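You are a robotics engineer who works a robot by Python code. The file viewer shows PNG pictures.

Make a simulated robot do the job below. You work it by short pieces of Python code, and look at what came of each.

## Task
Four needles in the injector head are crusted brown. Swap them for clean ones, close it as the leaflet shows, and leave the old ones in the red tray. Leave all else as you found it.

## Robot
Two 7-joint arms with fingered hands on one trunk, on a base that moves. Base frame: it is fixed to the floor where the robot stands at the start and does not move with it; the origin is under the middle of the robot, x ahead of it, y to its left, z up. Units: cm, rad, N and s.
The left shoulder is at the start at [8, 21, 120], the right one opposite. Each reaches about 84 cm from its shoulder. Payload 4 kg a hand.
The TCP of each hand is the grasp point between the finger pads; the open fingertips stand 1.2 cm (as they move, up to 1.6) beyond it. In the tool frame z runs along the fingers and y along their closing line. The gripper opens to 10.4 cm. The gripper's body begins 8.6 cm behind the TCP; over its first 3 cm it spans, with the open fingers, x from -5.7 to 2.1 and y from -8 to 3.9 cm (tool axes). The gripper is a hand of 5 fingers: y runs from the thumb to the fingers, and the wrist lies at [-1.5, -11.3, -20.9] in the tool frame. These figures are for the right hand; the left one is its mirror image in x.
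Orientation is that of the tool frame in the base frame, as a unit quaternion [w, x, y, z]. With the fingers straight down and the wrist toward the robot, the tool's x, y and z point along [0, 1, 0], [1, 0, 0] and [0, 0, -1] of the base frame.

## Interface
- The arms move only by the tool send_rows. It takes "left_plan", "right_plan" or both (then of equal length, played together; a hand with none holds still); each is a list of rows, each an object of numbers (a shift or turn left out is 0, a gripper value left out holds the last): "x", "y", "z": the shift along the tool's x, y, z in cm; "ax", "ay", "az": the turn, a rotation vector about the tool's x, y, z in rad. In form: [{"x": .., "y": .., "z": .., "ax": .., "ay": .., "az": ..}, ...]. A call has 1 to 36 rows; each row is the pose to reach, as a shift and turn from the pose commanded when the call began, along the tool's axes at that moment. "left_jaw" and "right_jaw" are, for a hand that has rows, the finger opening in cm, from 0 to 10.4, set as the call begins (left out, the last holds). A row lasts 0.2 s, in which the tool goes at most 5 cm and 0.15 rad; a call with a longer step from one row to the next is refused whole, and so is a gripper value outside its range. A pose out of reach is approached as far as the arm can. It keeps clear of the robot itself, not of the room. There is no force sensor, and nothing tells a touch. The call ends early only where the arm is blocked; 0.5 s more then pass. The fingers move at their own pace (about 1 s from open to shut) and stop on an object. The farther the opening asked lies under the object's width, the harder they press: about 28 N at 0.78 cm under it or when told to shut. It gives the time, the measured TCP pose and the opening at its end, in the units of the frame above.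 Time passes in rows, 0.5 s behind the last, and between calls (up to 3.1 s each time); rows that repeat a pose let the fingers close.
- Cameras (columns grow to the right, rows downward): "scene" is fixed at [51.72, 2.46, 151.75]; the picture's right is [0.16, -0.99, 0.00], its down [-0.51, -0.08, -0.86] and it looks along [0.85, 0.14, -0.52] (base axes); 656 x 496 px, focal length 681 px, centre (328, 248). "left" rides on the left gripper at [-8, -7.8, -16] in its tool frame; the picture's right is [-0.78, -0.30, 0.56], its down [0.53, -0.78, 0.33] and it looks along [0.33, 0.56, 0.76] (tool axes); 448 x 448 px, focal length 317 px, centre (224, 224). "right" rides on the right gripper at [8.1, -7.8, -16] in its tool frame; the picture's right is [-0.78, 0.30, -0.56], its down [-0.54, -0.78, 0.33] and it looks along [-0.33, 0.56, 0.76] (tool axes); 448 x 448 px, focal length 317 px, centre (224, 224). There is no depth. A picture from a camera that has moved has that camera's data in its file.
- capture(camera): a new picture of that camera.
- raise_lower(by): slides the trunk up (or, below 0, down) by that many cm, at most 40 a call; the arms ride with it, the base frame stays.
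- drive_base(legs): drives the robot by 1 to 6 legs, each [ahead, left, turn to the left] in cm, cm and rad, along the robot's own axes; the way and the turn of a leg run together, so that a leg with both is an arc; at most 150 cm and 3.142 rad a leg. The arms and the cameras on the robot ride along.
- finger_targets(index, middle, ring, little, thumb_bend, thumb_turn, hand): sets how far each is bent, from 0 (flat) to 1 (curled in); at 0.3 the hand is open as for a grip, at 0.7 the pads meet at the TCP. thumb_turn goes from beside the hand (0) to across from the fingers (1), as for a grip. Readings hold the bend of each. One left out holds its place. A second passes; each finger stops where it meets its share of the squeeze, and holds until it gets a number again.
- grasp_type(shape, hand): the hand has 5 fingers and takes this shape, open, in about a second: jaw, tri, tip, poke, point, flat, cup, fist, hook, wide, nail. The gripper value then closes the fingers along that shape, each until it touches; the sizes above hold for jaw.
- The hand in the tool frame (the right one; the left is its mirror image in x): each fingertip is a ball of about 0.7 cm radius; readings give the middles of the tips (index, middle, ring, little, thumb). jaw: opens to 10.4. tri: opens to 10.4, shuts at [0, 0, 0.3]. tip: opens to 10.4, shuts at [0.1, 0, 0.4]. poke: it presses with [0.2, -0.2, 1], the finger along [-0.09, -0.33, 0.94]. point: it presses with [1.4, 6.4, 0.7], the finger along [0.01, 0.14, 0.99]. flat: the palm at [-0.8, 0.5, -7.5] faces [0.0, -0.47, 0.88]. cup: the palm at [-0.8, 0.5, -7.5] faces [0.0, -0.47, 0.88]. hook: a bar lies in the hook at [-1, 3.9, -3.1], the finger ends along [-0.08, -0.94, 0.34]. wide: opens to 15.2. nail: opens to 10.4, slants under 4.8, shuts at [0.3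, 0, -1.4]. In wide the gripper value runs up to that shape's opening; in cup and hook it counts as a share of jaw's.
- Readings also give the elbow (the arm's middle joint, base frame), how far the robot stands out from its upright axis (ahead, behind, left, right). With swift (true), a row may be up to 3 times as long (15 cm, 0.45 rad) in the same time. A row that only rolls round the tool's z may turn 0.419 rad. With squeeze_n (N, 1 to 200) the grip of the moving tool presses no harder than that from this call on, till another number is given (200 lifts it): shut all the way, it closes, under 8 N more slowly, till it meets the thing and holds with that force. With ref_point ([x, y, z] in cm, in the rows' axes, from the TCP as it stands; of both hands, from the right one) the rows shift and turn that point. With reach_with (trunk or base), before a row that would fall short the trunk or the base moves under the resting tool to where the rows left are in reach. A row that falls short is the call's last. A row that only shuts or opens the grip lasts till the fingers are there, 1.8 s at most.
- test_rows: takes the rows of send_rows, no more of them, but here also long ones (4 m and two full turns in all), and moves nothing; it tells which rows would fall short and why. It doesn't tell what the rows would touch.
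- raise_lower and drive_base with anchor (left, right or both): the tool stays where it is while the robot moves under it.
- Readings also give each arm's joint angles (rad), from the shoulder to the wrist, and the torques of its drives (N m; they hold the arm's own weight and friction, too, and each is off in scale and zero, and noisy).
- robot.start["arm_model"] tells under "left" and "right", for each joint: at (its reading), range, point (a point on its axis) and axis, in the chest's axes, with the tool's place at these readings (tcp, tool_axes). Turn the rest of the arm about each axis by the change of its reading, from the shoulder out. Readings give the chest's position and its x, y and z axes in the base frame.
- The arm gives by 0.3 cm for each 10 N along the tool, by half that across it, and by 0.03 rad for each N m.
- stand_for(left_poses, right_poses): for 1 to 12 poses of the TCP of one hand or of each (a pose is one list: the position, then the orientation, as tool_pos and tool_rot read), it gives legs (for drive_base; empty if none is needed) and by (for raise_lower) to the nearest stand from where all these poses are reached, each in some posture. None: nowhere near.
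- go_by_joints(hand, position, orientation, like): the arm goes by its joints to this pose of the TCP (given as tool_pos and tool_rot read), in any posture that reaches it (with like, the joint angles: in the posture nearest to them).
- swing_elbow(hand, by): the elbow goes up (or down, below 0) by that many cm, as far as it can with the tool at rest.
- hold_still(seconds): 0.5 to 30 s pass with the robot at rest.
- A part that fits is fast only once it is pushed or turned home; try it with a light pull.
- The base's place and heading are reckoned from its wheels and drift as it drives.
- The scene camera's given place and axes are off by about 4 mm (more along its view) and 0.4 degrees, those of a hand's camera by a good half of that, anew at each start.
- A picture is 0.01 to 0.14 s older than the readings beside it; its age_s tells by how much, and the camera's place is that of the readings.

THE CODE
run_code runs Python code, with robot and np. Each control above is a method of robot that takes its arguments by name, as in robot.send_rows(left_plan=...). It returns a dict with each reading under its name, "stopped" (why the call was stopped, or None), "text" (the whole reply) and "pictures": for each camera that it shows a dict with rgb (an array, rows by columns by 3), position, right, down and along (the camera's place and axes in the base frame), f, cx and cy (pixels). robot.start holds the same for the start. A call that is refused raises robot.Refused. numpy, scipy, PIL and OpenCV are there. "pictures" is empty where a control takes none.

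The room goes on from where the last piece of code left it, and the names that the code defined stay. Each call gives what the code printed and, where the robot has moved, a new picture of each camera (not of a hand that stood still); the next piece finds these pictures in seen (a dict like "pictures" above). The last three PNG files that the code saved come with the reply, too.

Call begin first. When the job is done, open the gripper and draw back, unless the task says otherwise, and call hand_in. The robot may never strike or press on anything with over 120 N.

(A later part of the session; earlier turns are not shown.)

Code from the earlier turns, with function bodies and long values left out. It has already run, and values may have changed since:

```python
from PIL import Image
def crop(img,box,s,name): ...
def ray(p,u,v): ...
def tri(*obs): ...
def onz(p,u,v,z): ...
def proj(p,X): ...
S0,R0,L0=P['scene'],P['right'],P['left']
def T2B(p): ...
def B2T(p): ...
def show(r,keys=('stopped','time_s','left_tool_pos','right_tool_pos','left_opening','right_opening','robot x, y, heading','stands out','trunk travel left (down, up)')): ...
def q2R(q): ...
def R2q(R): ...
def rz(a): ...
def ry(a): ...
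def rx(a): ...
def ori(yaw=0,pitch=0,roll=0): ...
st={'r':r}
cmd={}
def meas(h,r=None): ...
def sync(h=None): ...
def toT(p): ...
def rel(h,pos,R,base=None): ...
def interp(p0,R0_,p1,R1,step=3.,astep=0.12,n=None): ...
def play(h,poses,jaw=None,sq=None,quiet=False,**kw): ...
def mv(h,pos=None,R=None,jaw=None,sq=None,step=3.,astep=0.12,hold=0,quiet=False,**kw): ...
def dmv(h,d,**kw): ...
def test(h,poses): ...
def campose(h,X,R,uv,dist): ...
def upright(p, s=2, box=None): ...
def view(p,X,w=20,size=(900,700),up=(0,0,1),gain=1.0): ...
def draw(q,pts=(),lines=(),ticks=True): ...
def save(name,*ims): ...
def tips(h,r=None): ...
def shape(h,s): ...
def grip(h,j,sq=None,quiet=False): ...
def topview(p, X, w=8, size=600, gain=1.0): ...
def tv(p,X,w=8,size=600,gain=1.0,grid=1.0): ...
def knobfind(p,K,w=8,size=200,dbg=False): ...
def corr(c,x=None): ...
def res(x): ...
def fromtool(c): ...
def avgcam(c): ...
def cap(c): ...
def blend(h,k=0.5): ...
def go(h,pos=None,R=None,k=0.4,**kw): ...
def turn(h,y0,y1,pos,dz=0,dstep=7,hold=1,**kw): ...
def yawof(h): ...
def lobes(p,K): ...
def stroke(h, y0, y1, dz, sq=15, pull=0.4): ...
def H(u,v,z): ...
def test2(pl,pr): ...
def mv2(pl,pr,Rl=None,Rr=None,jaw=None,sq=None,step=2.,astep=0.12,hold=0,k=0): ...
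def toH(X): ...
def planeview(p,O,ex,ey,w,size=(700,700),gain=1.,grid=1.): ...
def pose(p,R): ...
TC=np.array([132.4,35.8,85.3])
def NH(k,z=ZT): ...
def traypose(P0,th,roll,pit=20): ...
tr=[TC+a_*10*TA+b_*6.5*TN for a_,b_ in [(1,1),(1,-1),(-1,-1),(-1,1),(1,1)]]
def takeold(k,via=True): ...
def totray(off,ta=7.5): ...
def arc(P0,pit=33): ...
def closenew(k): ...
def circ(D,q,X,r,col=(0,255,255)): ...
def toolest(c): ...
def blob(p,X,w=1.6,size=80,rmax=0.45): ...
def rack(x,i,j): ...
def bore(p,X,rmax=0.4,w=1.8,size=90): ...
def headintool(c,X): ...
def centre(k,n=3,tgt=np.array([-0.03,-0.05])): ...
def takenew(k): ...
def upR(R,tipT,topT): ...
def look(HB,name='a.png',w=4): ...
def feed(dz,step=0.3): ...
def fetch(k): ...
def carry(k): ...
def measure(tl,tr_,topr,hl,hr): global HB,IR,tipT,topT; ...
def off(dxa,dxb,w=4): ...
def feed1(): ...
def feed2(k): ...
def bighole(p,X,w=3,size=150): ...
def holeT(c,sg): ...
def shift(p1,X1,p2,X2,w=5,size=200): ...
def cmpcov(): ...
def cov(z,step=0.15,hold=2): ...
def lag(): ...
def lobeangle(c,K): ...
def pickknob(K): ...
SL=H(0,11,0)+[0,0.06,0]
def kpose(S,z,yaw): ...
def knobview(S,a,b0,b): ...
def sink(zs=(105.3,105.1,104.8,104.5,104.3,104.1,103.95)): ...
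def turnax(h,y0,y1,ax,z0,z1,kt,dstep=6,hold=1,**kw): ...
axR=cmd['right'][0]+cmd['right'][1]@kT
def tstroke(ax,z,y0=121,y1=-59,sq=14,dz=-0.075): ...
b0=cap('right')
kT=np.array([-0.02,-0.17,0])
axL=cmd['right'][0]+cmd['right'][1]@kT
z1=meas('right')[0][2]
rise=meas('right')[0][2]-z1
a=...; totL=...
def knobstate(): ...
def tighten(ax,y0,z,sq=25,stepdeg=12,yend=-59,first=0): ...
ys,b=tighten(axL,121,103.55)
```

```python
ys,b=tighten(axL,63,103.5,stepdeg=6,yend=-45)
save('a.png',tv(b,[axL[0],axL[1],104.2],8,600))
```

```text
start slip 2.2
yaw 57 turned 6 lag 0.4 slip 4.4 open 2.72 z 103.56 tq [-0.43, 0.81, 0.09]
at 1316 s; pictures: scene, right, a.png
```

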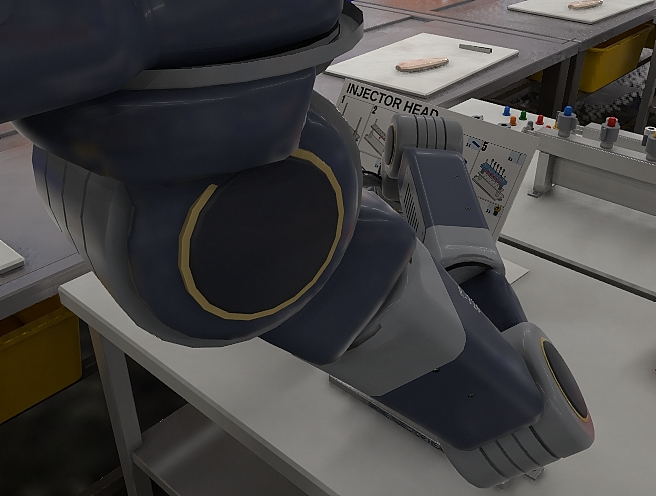

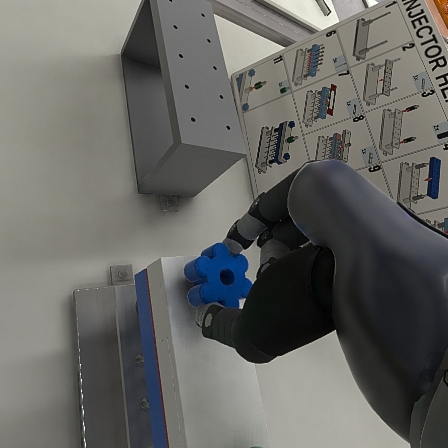

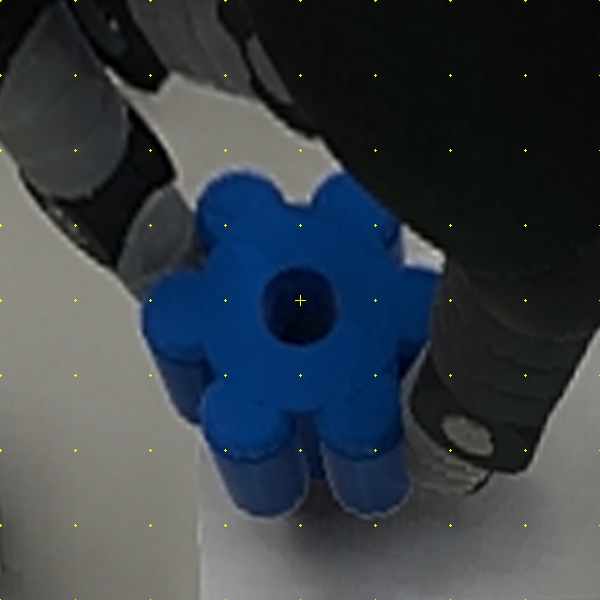

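```python
def more(ax,z,n=8,stepdeg=5,maxslip=10):
    y=np.degrees(np.arctan2(cmd['right'][1][1,1],cmd['right'][1][0,1]))
    for i in range(n):
        turnax('right',y,y-stepdeg,ax,z,z,np.zeros(3),dstep=2,quiet=True);y-=stepdeg
        yy,sl,b=knobstate();print('yaw',round(y,1),'lag',round(yy-y,1),'slip',round(sl,1),'knob',round(yy+sl,1),'open',st['r']['right_opening'],'tq',st['r']['right_joint torques'][4:],tips('right')[[0,4],0])
        if yy-y>1.6 or abs(sl)>maxslip: break
    return b
b=more(axL,103.5)
save('a.png',tv(b,[axL[0],axL[1],104.2],8,600))
```

```text
yaw 52.0 lag 0.7 slip 5.6 knob 58.2 open 2.62 tq [-0.44, 0.57, 0.17] [ 0.13 -0.23]
yaw 47.0 lag 0.6 slip 4.4 knob 52.0 open 2.62 tq [-0.52, 0.64, 0.21] [ 0.13 -0.11]
yaw 42.0 lag 0.5 slip 5.0 knob 47.5 open 2.61 tq [-0.21, 0.46, 0.27] [ 0.13 -0.11]
yaw 37.0 lag 0.6 slip 4.8 knob 42.4 open 2.61 tq [-0.12, 0.49, 0.28] [ 0.13 -0.11]
yaw 32.0 lag 0.5 slip 3.9 knob 36.4 open 2.67 tq [-0.13, 0.47, 0.31] [0.12 0.01]
yaw 27.0 lag 0.7 slip 3.5 knob 31.2 open 2.58 tq [-0.3, 0.58, 0.31] [0.12 0.01]
yaw 22.0 lag 0.7 slip 2.8 knob 25.6 open 2.57 tq [-0.57, 0.5, 0.36] [0.12 0.14]
yaw 17.0 lag 0.9 slip 2.6 knob 20.4 open 2.57 tq [-0.64, 0.46, 0.37] [0.12 0.02]
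at 1324 s; pictures: scene, right, a.png
```

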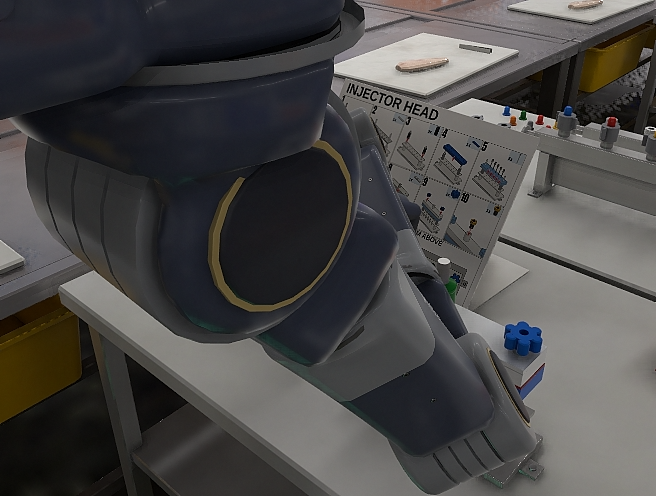

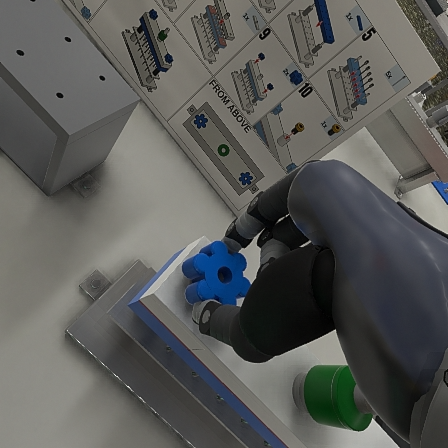

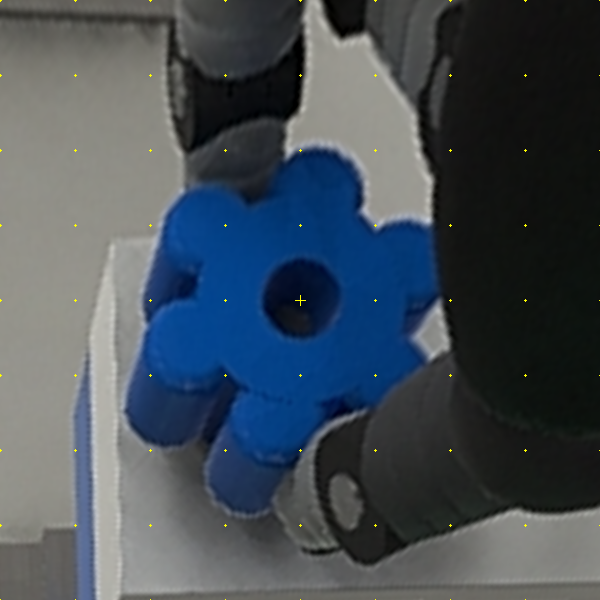

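```python
b=more(axL,103.5,n=10)
save('a.png',tv(b,[axL[0],axL[1],104.2],8,600))
```

```text
yaw 12.0 lag 1.0 slip 3.0 knob 16.0 open 2.56 tq [-0.98, 0.58, 0.39] [0.12 0.02]
yaw 7.0 lag 0.9 slip 4.6 knob 12.5 open 2.56 tq [-0.95, 0.46, 0.4] [0.12 0.02]
yaw 2.0 lag 1.0 slip 7.5 knob 10.5 open 2.56 tq [-1.16, 0.45, 0.49] [ 0.2  -0.14]
yaw -3.0 lag 1.6 slip 11.0 knob 9.7 open 2.57 tq [-1.64, -0.11, 0.59] [ 0.35 -0.35]
at 1328 s; pictures: scene, right, a.png
```

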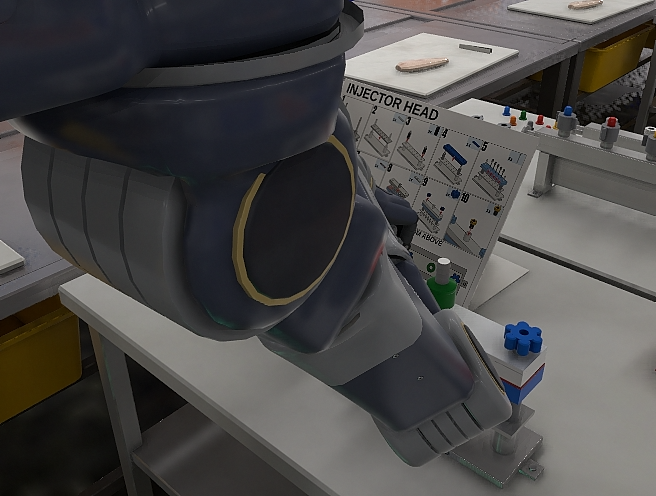

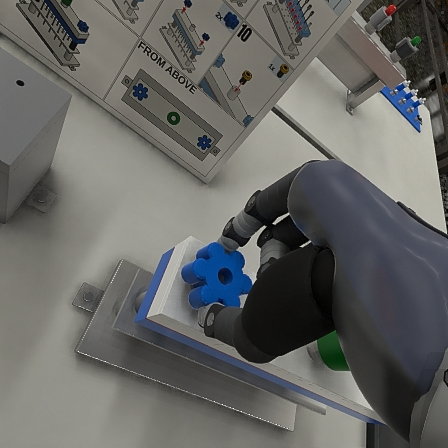

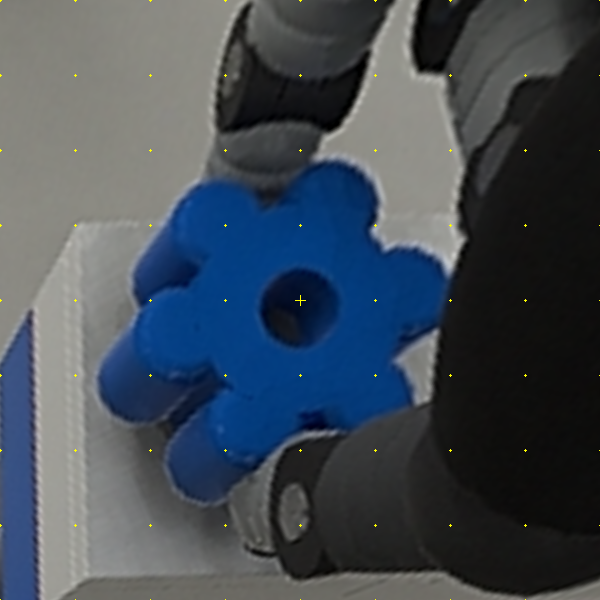

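```python
turnax('right',-3,3,axL,103.5,103.5,np.zeros(3),dstep=3,quiet=True)
grip('right',6,quiet=True);dmv('right',[0,0,4],step=1,quiet=True)
b=cap('right');f=knobfind(b,np.array([axL[0],axL[1],104.2]));print('left knob',f[0],lobeangle(b,f[0]))
dmv('right',[0,0,8],step=2,quiet=True);blend('right',0.4)
go('right',[axR[0],axR[1],115],ori(1),quiet=True)
go('right',[axR[0],axR[1],107],ori(1),step=1.5,hold=2,quiet=True)
b=cap('right');f=knobfind(b,np.array([axR[0],axR[1],104.3]));la=lobeangle(b,f[0]);print('right knob',f[0],la)
go('right',[axR[0],axR[1],103.6],ori(1),step=1,hold=1,k=0.2)
ys,b=tighten(axR,121,103.55,stepdeg=20)
```

```text
left knob [ 99.261  78.294 104.2  ] 10.585171005897365
right knob [ 99.72   56.201 104.3  ] 2.277751505968567
right at [ 99.68   56.219 103.64 ] err [-0.123  0.035  0.04 ] 0.004 open 6.07 t 1338.1
start slip 5.8
yaw 101 turned 20 lag -0.0 slip 2.6 open 2.57 z 103.65 tq [0.41, -0.41, 0.17]
yaw 81 turned 40 lag -0.4 slip -1.2 open 2.5 z 103.56 tq [1.19, -0.55, 0.18]
yaw 61 turned 60 lag -0.1 slip 1.4 open 1.97 z 103.46 tq [0.59, 1.07, -0.04]
yaw 41 turned 80 lag 0.1 slip 1.3 open 1.75 z 103.47 tq [-0.06, 1.04, 0.0]
yaw 21 turned 100 lag -0.0 slip 0.8 open 1.42 z 103.39 tq [-0.34, 0.91, 0.0]
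yaw 1 turned 120 lag 0.3 slip 1.5 open 1.31 z 103.39 tq [-0.94, 1.13, 0.05]
yaw -19 turned 140 lag 0.0 slip 4.9 open 1.27 z 103.46 tq [-1.43, 0.73, 0.09]
at 1359 s; pictures: scene, right
```

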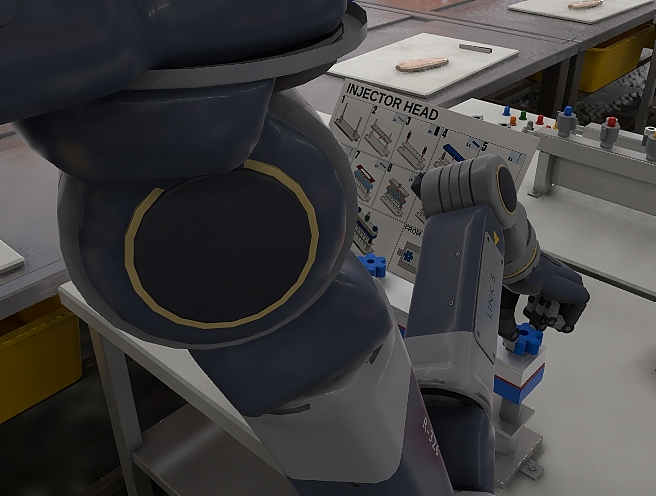

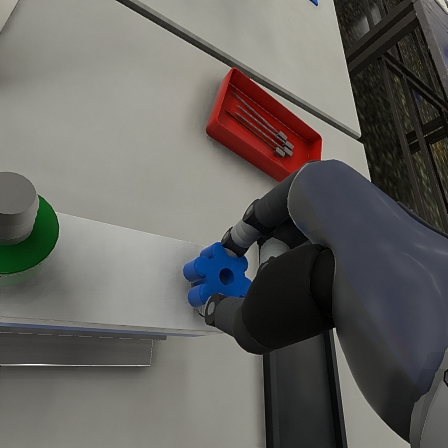

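```python
grip('right',6);mv('right',[axR[0]-0.03,axR[1],103.8],hold=1);axR[0]-=0.03
yy,sl,b=knobstate();k0=yy+sl;print('knob',k0)
ys,b=tighten(axR,k0+120,103.75,stepdeg=8,yend=k0+120-64)
```

```text
right at [ 99.874  56.253 103.64 ] err [0.071 0.07  0.09 ] 0.004 open 6.27 t 1360.6
right at [ 99.887  56.359 103.84 ] err [0.115 0.175 0.04 ] 0.004 open 6.27 t 1361.1
knob -15.370986003405616
start slip 3.4
yaw 96.62901399659438 turned 8.0 lag -0.1 slip 4.6 open 2.72 z 103.78 tq [0.54, -0.1, 0.11]
at 1368 s; pictures: scene, right
```

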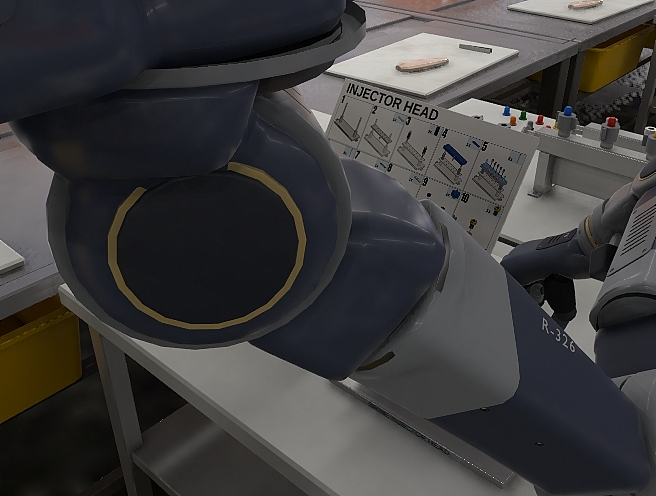

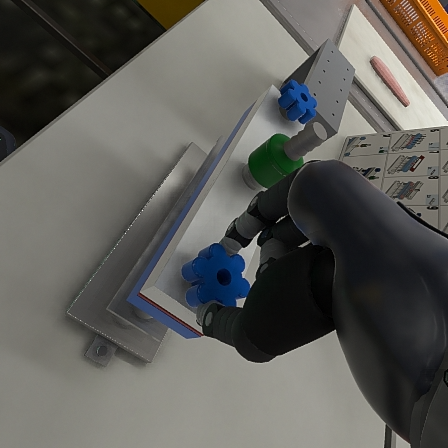

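```python
b=more(axR,103.72,n=24,maxslip=10.5)
save('a.png',tv(b,[axR[0],axR[1],104.2],8,600))
```

```text
yaw 91.6 lag 0.5 slip 4.0 knob 96.1 open 2.76 tq [0.34, -0.09, 0.21] [ 0.11 -0.17]
yaw 86.6 lag 0.2 slip 3.9 knob 90.8 open 2.73 tq [0.53, -0.18, 0.28] [ 0.11 -0.09]
yaw 81.6 lag 0.5 slip 2.3 knob 84.4 open 2.69 tq [0.45, -0.02, 0.23] [ 0.11 -0.04]
yaw 76.6 lag 0.4 slip 1.4 knob 78.4 open 2.69 tq [0.57, -0.17, 0.29] [ 0.11 -0.04]
yaw 71.6 lag 0.2 slip 1.5 knob 73.4 open 2.71 tq [0.56, -0.17, 0.29] [0.11 0.1 ]
yaw 66.6 lag 0.4 slip 1.3 knob 68.3 open 2.71 tq [0.54, -0.03, 0.28] [0.11 0.1 ]
yaw 61.6 lag 0.6 slip 1.2 knob 63.4 open 2.71 tq [0.31, 0.12, 0.24] [0.11 0.1 ]
yaw 56.6 lag 0.2 slip 0.8 knob 57.7 open 2.71 tq [0.41, 0.22, 0.28] [0.11 0.1 ]
yaw 51.6 lag 0.4 slip 1.3 knob 53.3 open 2.71 tq [0.37, 0.09, 0.29] [0.11 0.1 ]
yaw 46.6 lag 0.5 slip 0.6 knob 47.7 open 2.73 tq [0.1, 0.21, 0.25] [0.11 0.1 ]
yaw 41.6 lag 0.3 slip 1.7 knob 43.6 open 2.73 tq [0.34, 0.18, 0.28] [0.11 0.1 ]
yaw 36.6 lag 0.3 slip 1.4 knob 38.3 open 2.73 tq [0.35, 0.25, 0.32] [0.11 0.1 ]
yaw 31.6 lag 0.5 slip 1.2 knob 33.3 open 2.73 tq [0.31, 0.18, 0.34] [0.11 0.1 ]
yaw 26.6 lag 0.6 slip 1.6 knob 28.9 open 2.73 tq [0.35, 0.18, 0.34] [ 0.11 -0.04]
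yaw 21.6 lag 0.6 slip 1.7 knob 24.0 open 2.74 tq [0.3, 0.37, 0.37] [0.21 0.03]
yaw 16.6 lag 0.6 slip 1.7 knob 18.9 open 2.73 tq [0.27, 0.25, 0.32] [0.21 0.03]
yaw 11.6 lag 0.6 slip 1.7 knob 14.0 open 2.67 tq [0.36, 0.4, 0.4] [0.21 0.03]
yaw 6.6 lag 0.6 slip 1.9 knob 9.1 open 2.71 tq [0.19, 0.59, 0.44] [0.21 0.03]
yaw 1.6 lag 0.7 slip 2.0 knob 4.3 open 2.7 tq [-0.01, 0.67, 0.41] [0.26 0.1 ]
yaw -3.4 lag 0.9 slip 5.4 knob 2.9 open 2.64 tq [-0.29, 0.74, 0.55] [ 0.31 -0.12]
yaw -8.4 lag 1.3 slip 11.1 knob 4.0 open 2.66 tq [-0.51, 0.2, 0.51] [ 0.31 -0.26]
at 1388 s; pictures: scene, right, a.png
```

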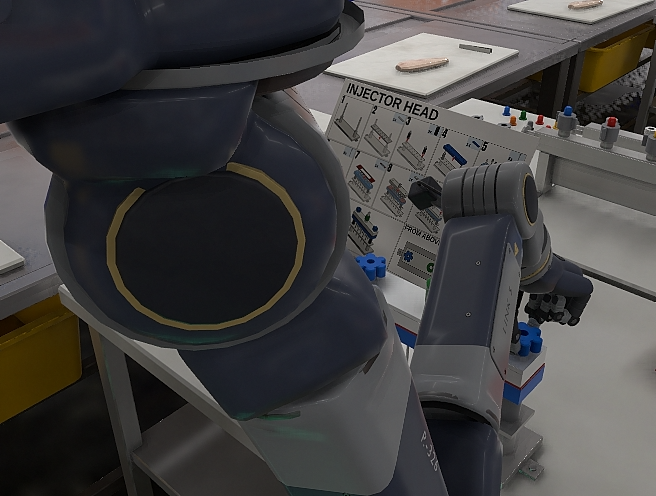

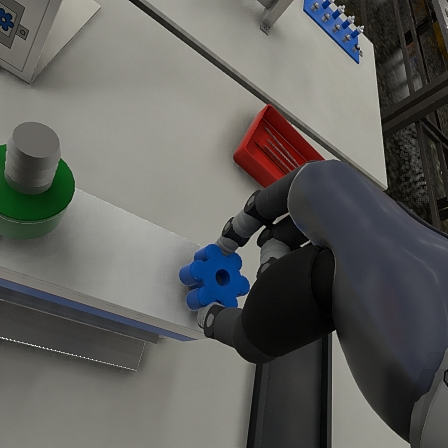

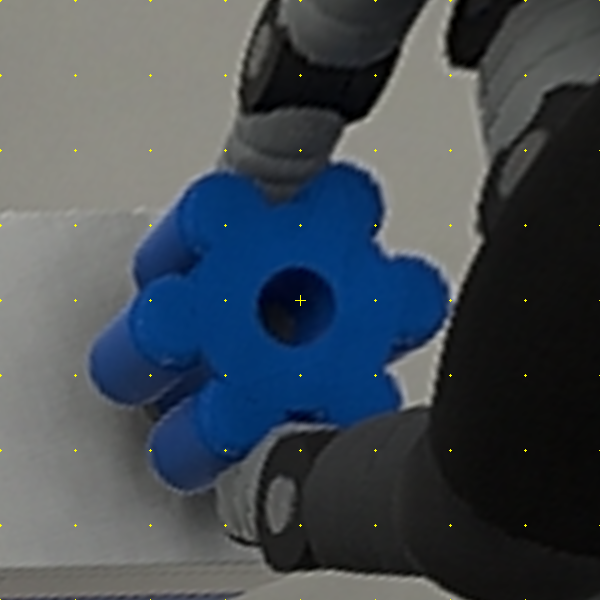

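```python
turnax('right',-8.4,-2,axR,103.72,103.72,np.zeros(3),dstep=3,quiet=True)
grip('right',6,quiet=True);dmv('right',[0,0,4],step=1,quiet=True)
b=cap('right');f=knobfind(b,np.array([axR[0],axR[1],104.2]));print('right knob',f[0],lobeangle(b,f[0]))
dmv('right',[0,0,7.5],step=2,quiet=True);blend('right',0.4)
go('right',[axL[0],axL[1],115],ori(10),quiet=True)
go('right',[axL[0],axL[1],107],ori(10),step=1.5,hold=2,quiet=True)
b=cap('right');f=knobfind(b,np.array([axL[0],axL[1],104.2]));print('left knob',f[0],lobeangle(b,f[0]))
go('right',[axL[0],axL[1],103.65],ori(10),step=1,hold=1,k=0.1)
grip('right',0,sq=25)
b=more(axL,103.65,n=3,stepdeg=4.5,maxslip=10)
y=np.degrees(np.arctan2(cmd['right'][1][1,1],cmd['right'][1][0,1]))
turnax('right',y,y+6,axL,103.65,103.65,np.zeros(3),dstep=3,quiet=True)
grip('right',6,quiet=True);dmv('right',[0,0,4],step=1,quiet=True)
b=cap('right');f=knobfind(b,np.array([axL[0],axL[1],104.2]));print('left knob',f[0],lobeangle(b,f[0]))
dmv('right',[0,0,8],step=2,quiet=True);blend('right',0.4)
```

```text
right knob [ 99.629  56.286 104.2  ] 5.493838767454179
left knob [ 99.138  78.296 104.2  ] 11.234693401787638
right at [ 99.304  78.216 103.63 ] err [ 0.03  -0.022 -0.02 ] 0.002 open 6.11 t 1397.5
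right at [ 99.332  78.211 103.58 ] err [ 0.055 -0.025 -0.068] 0.003 open 3.42 t 1399.4
yaw 5.5 lag 0.3 slip 5.6 knob 11.4 open 2.74 tq [-1.16, -0.15, 0.06] [ 0.03 -0.3 ]
yaw 1.0 lag 0.7 slip 8.6 knob 10.2 open 2.74 tq [-1.18, -0.42, 0.18] [ 0.03 -0.49]
yaw -3.5 lag 1.0 slip 11.9 knob 9.5 open 2.75 tq [-1.08, -0.08, 0.37] [ 0.24 -0.49]
left knob [ 99.268  78.236 104.2  ] 10.585171005897365
at 1408 s; pictures: scene, right
```

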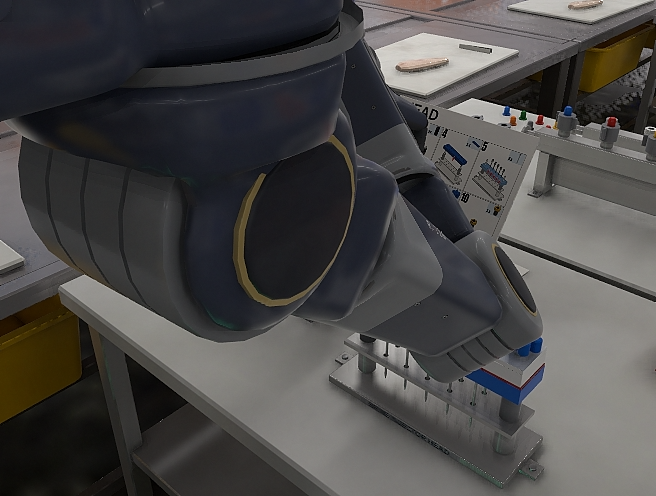

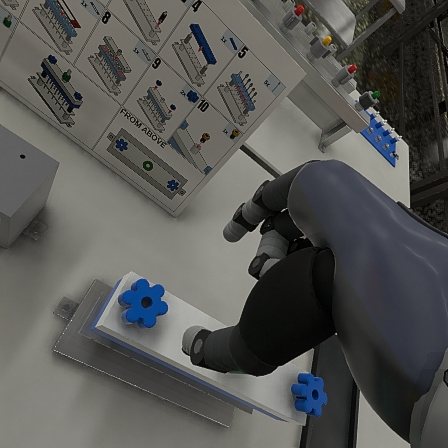

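```python
go('right',[100,42,116],ori(0,10),quiet=True)
go('right',[114,32,104],ori(0,25),hold=2,quiet=True);tb=cap('right')
go('right',[90,48,112],ori(25,45),step=2.5,astep=0.1,quiet=True)
go('right',[88,54,100],ori(25,45),step=2,hold=2,quiet=True);fb=cap('right')
save('a.png',draw(view(tb,TC,28,(700,600),gain=1.2),[],[tr]),draw(view(fb,H(0,0,98),32,(900,700),gain=1.5)))
go('right',[86,46,116],ori(20,25),step=2.5,quiet=True)
go('left',[86,96,118],ori(-20,15),step=2.5,quiet=True)
shape('right','jaw');shape('left','jaw')
r=robot.drive_base(legs=[[-22,0,0]]);st['r']=r;sync();show(r)
r=robot.drive_base(legs=[[0,14,0]]);st['r']=r;sync()
S1=cap('scene')
save('b.png',Image.fromarray(S0['rgb']).crop((300,220,580,496)).resize((784,773),Image.LANCZOS),Image.fromarray(S1['rgb']).crop((300,220,580,496)).resize((784,773),Image.LANCZOS))
```

```text
{'stopped': None, 'time_s': 1429.2, 'left_tool_pos': [105.93, 43.97, 118.12], 'right_tool_pos': [78.6, 2.25, 116.07], 'left_opening': 9.7, 'right_opening': 9.69, 'robot x, y, heading': [60.06, 44.87, -0.564], 'stands out': [46.6, 27.0, 35.4, 39.8], 'trunk travel left (down, up)': [-77.4, 6.6]}
at 1432 s; pictures: scene, right, left, a.png, b.png
```

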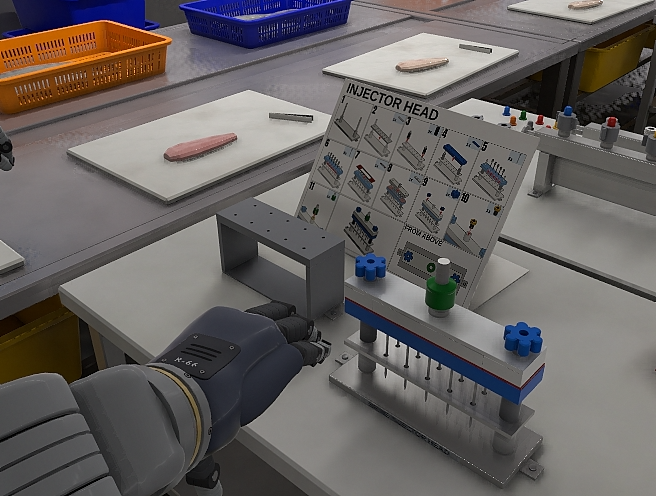

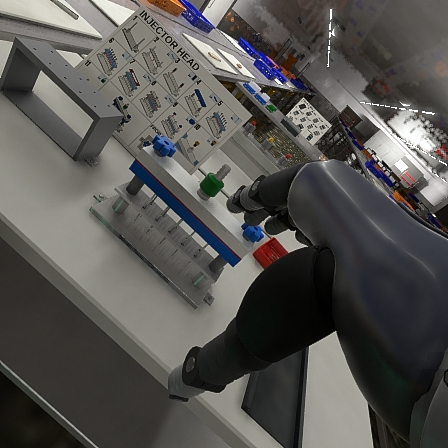

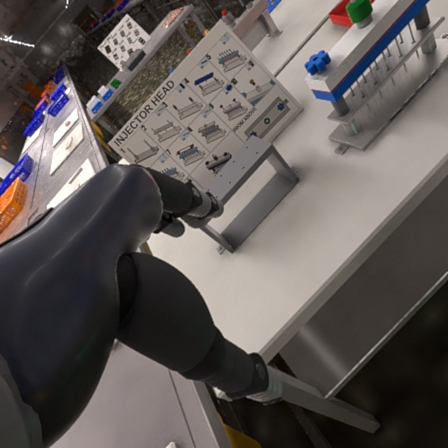

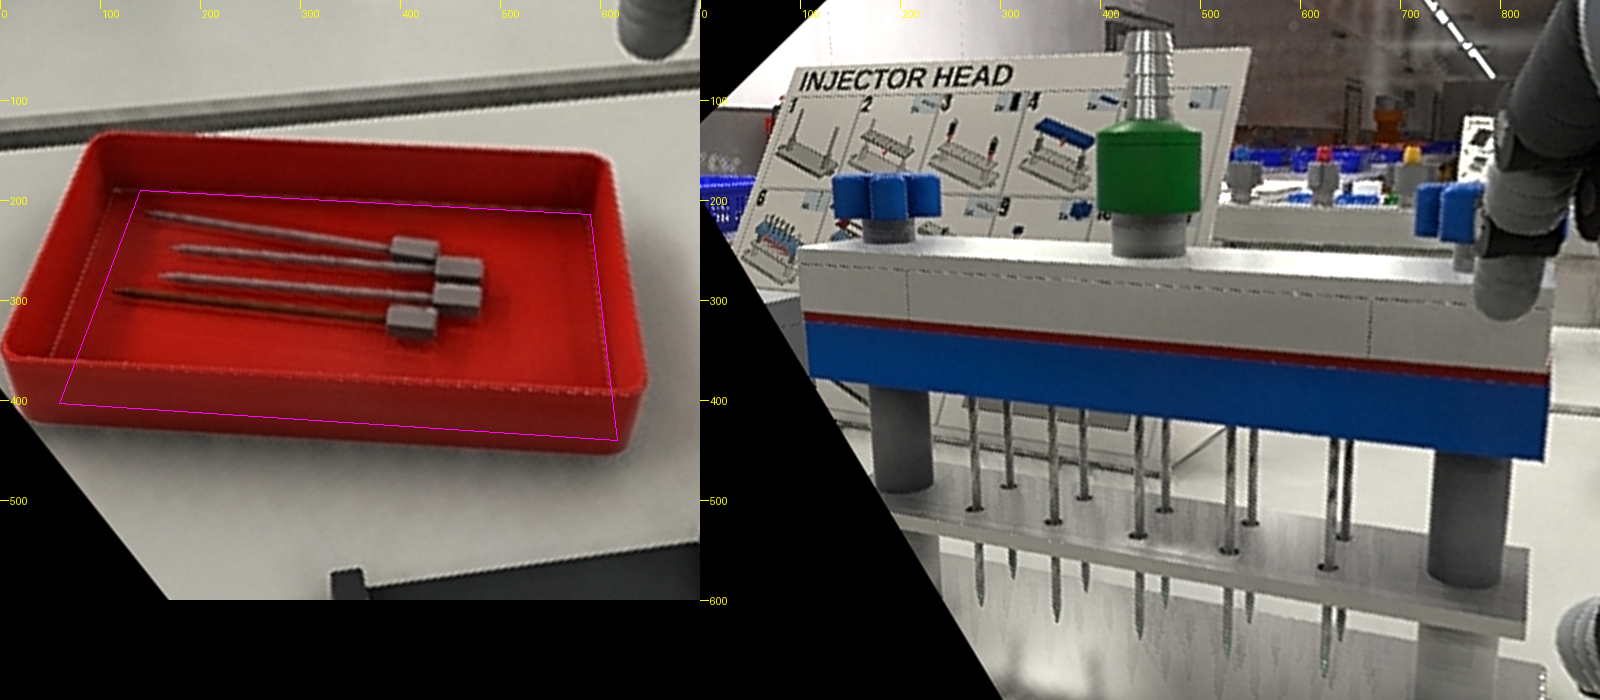

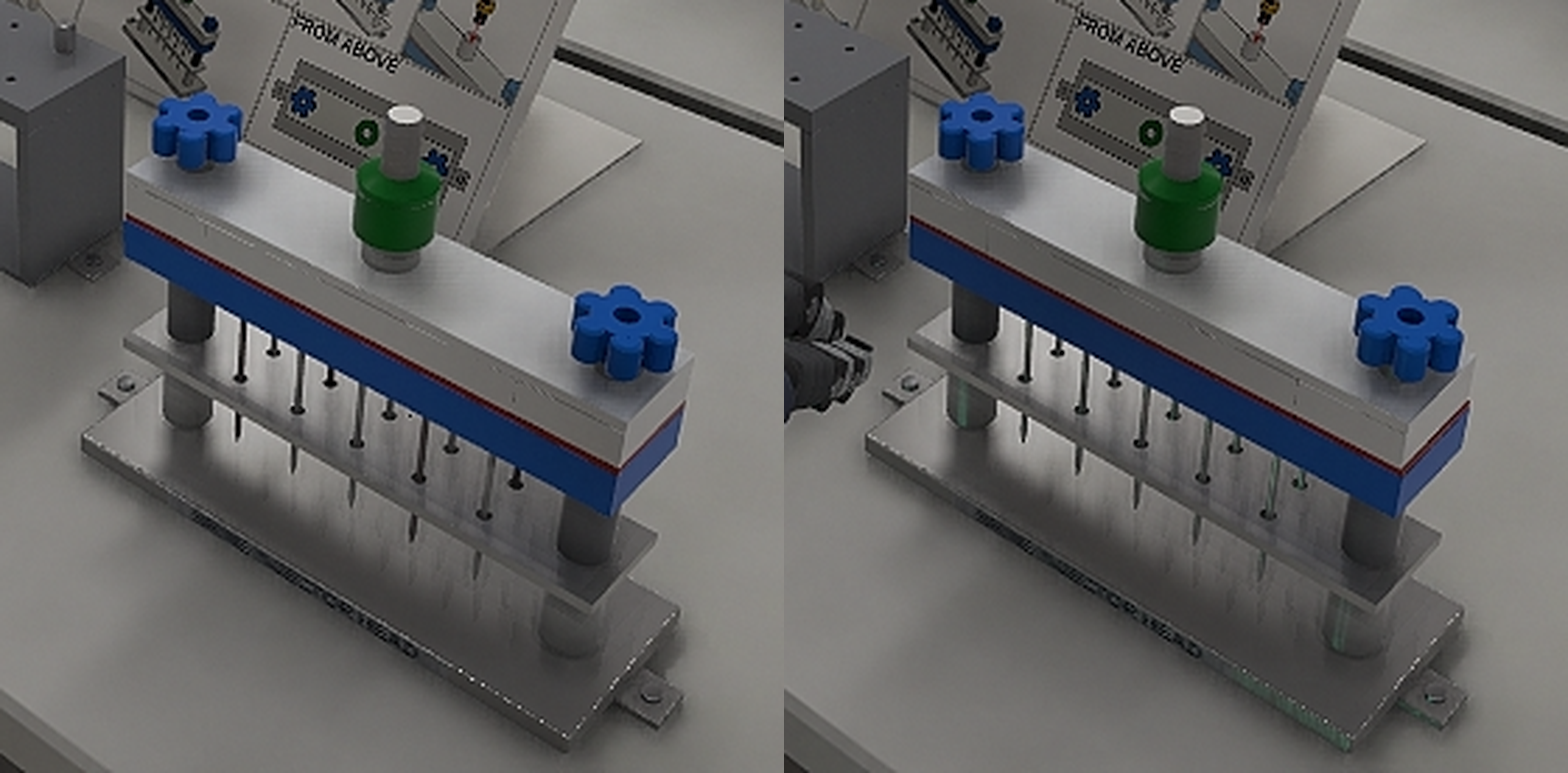

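Request:
hand_in()

```text
Handed in.
```

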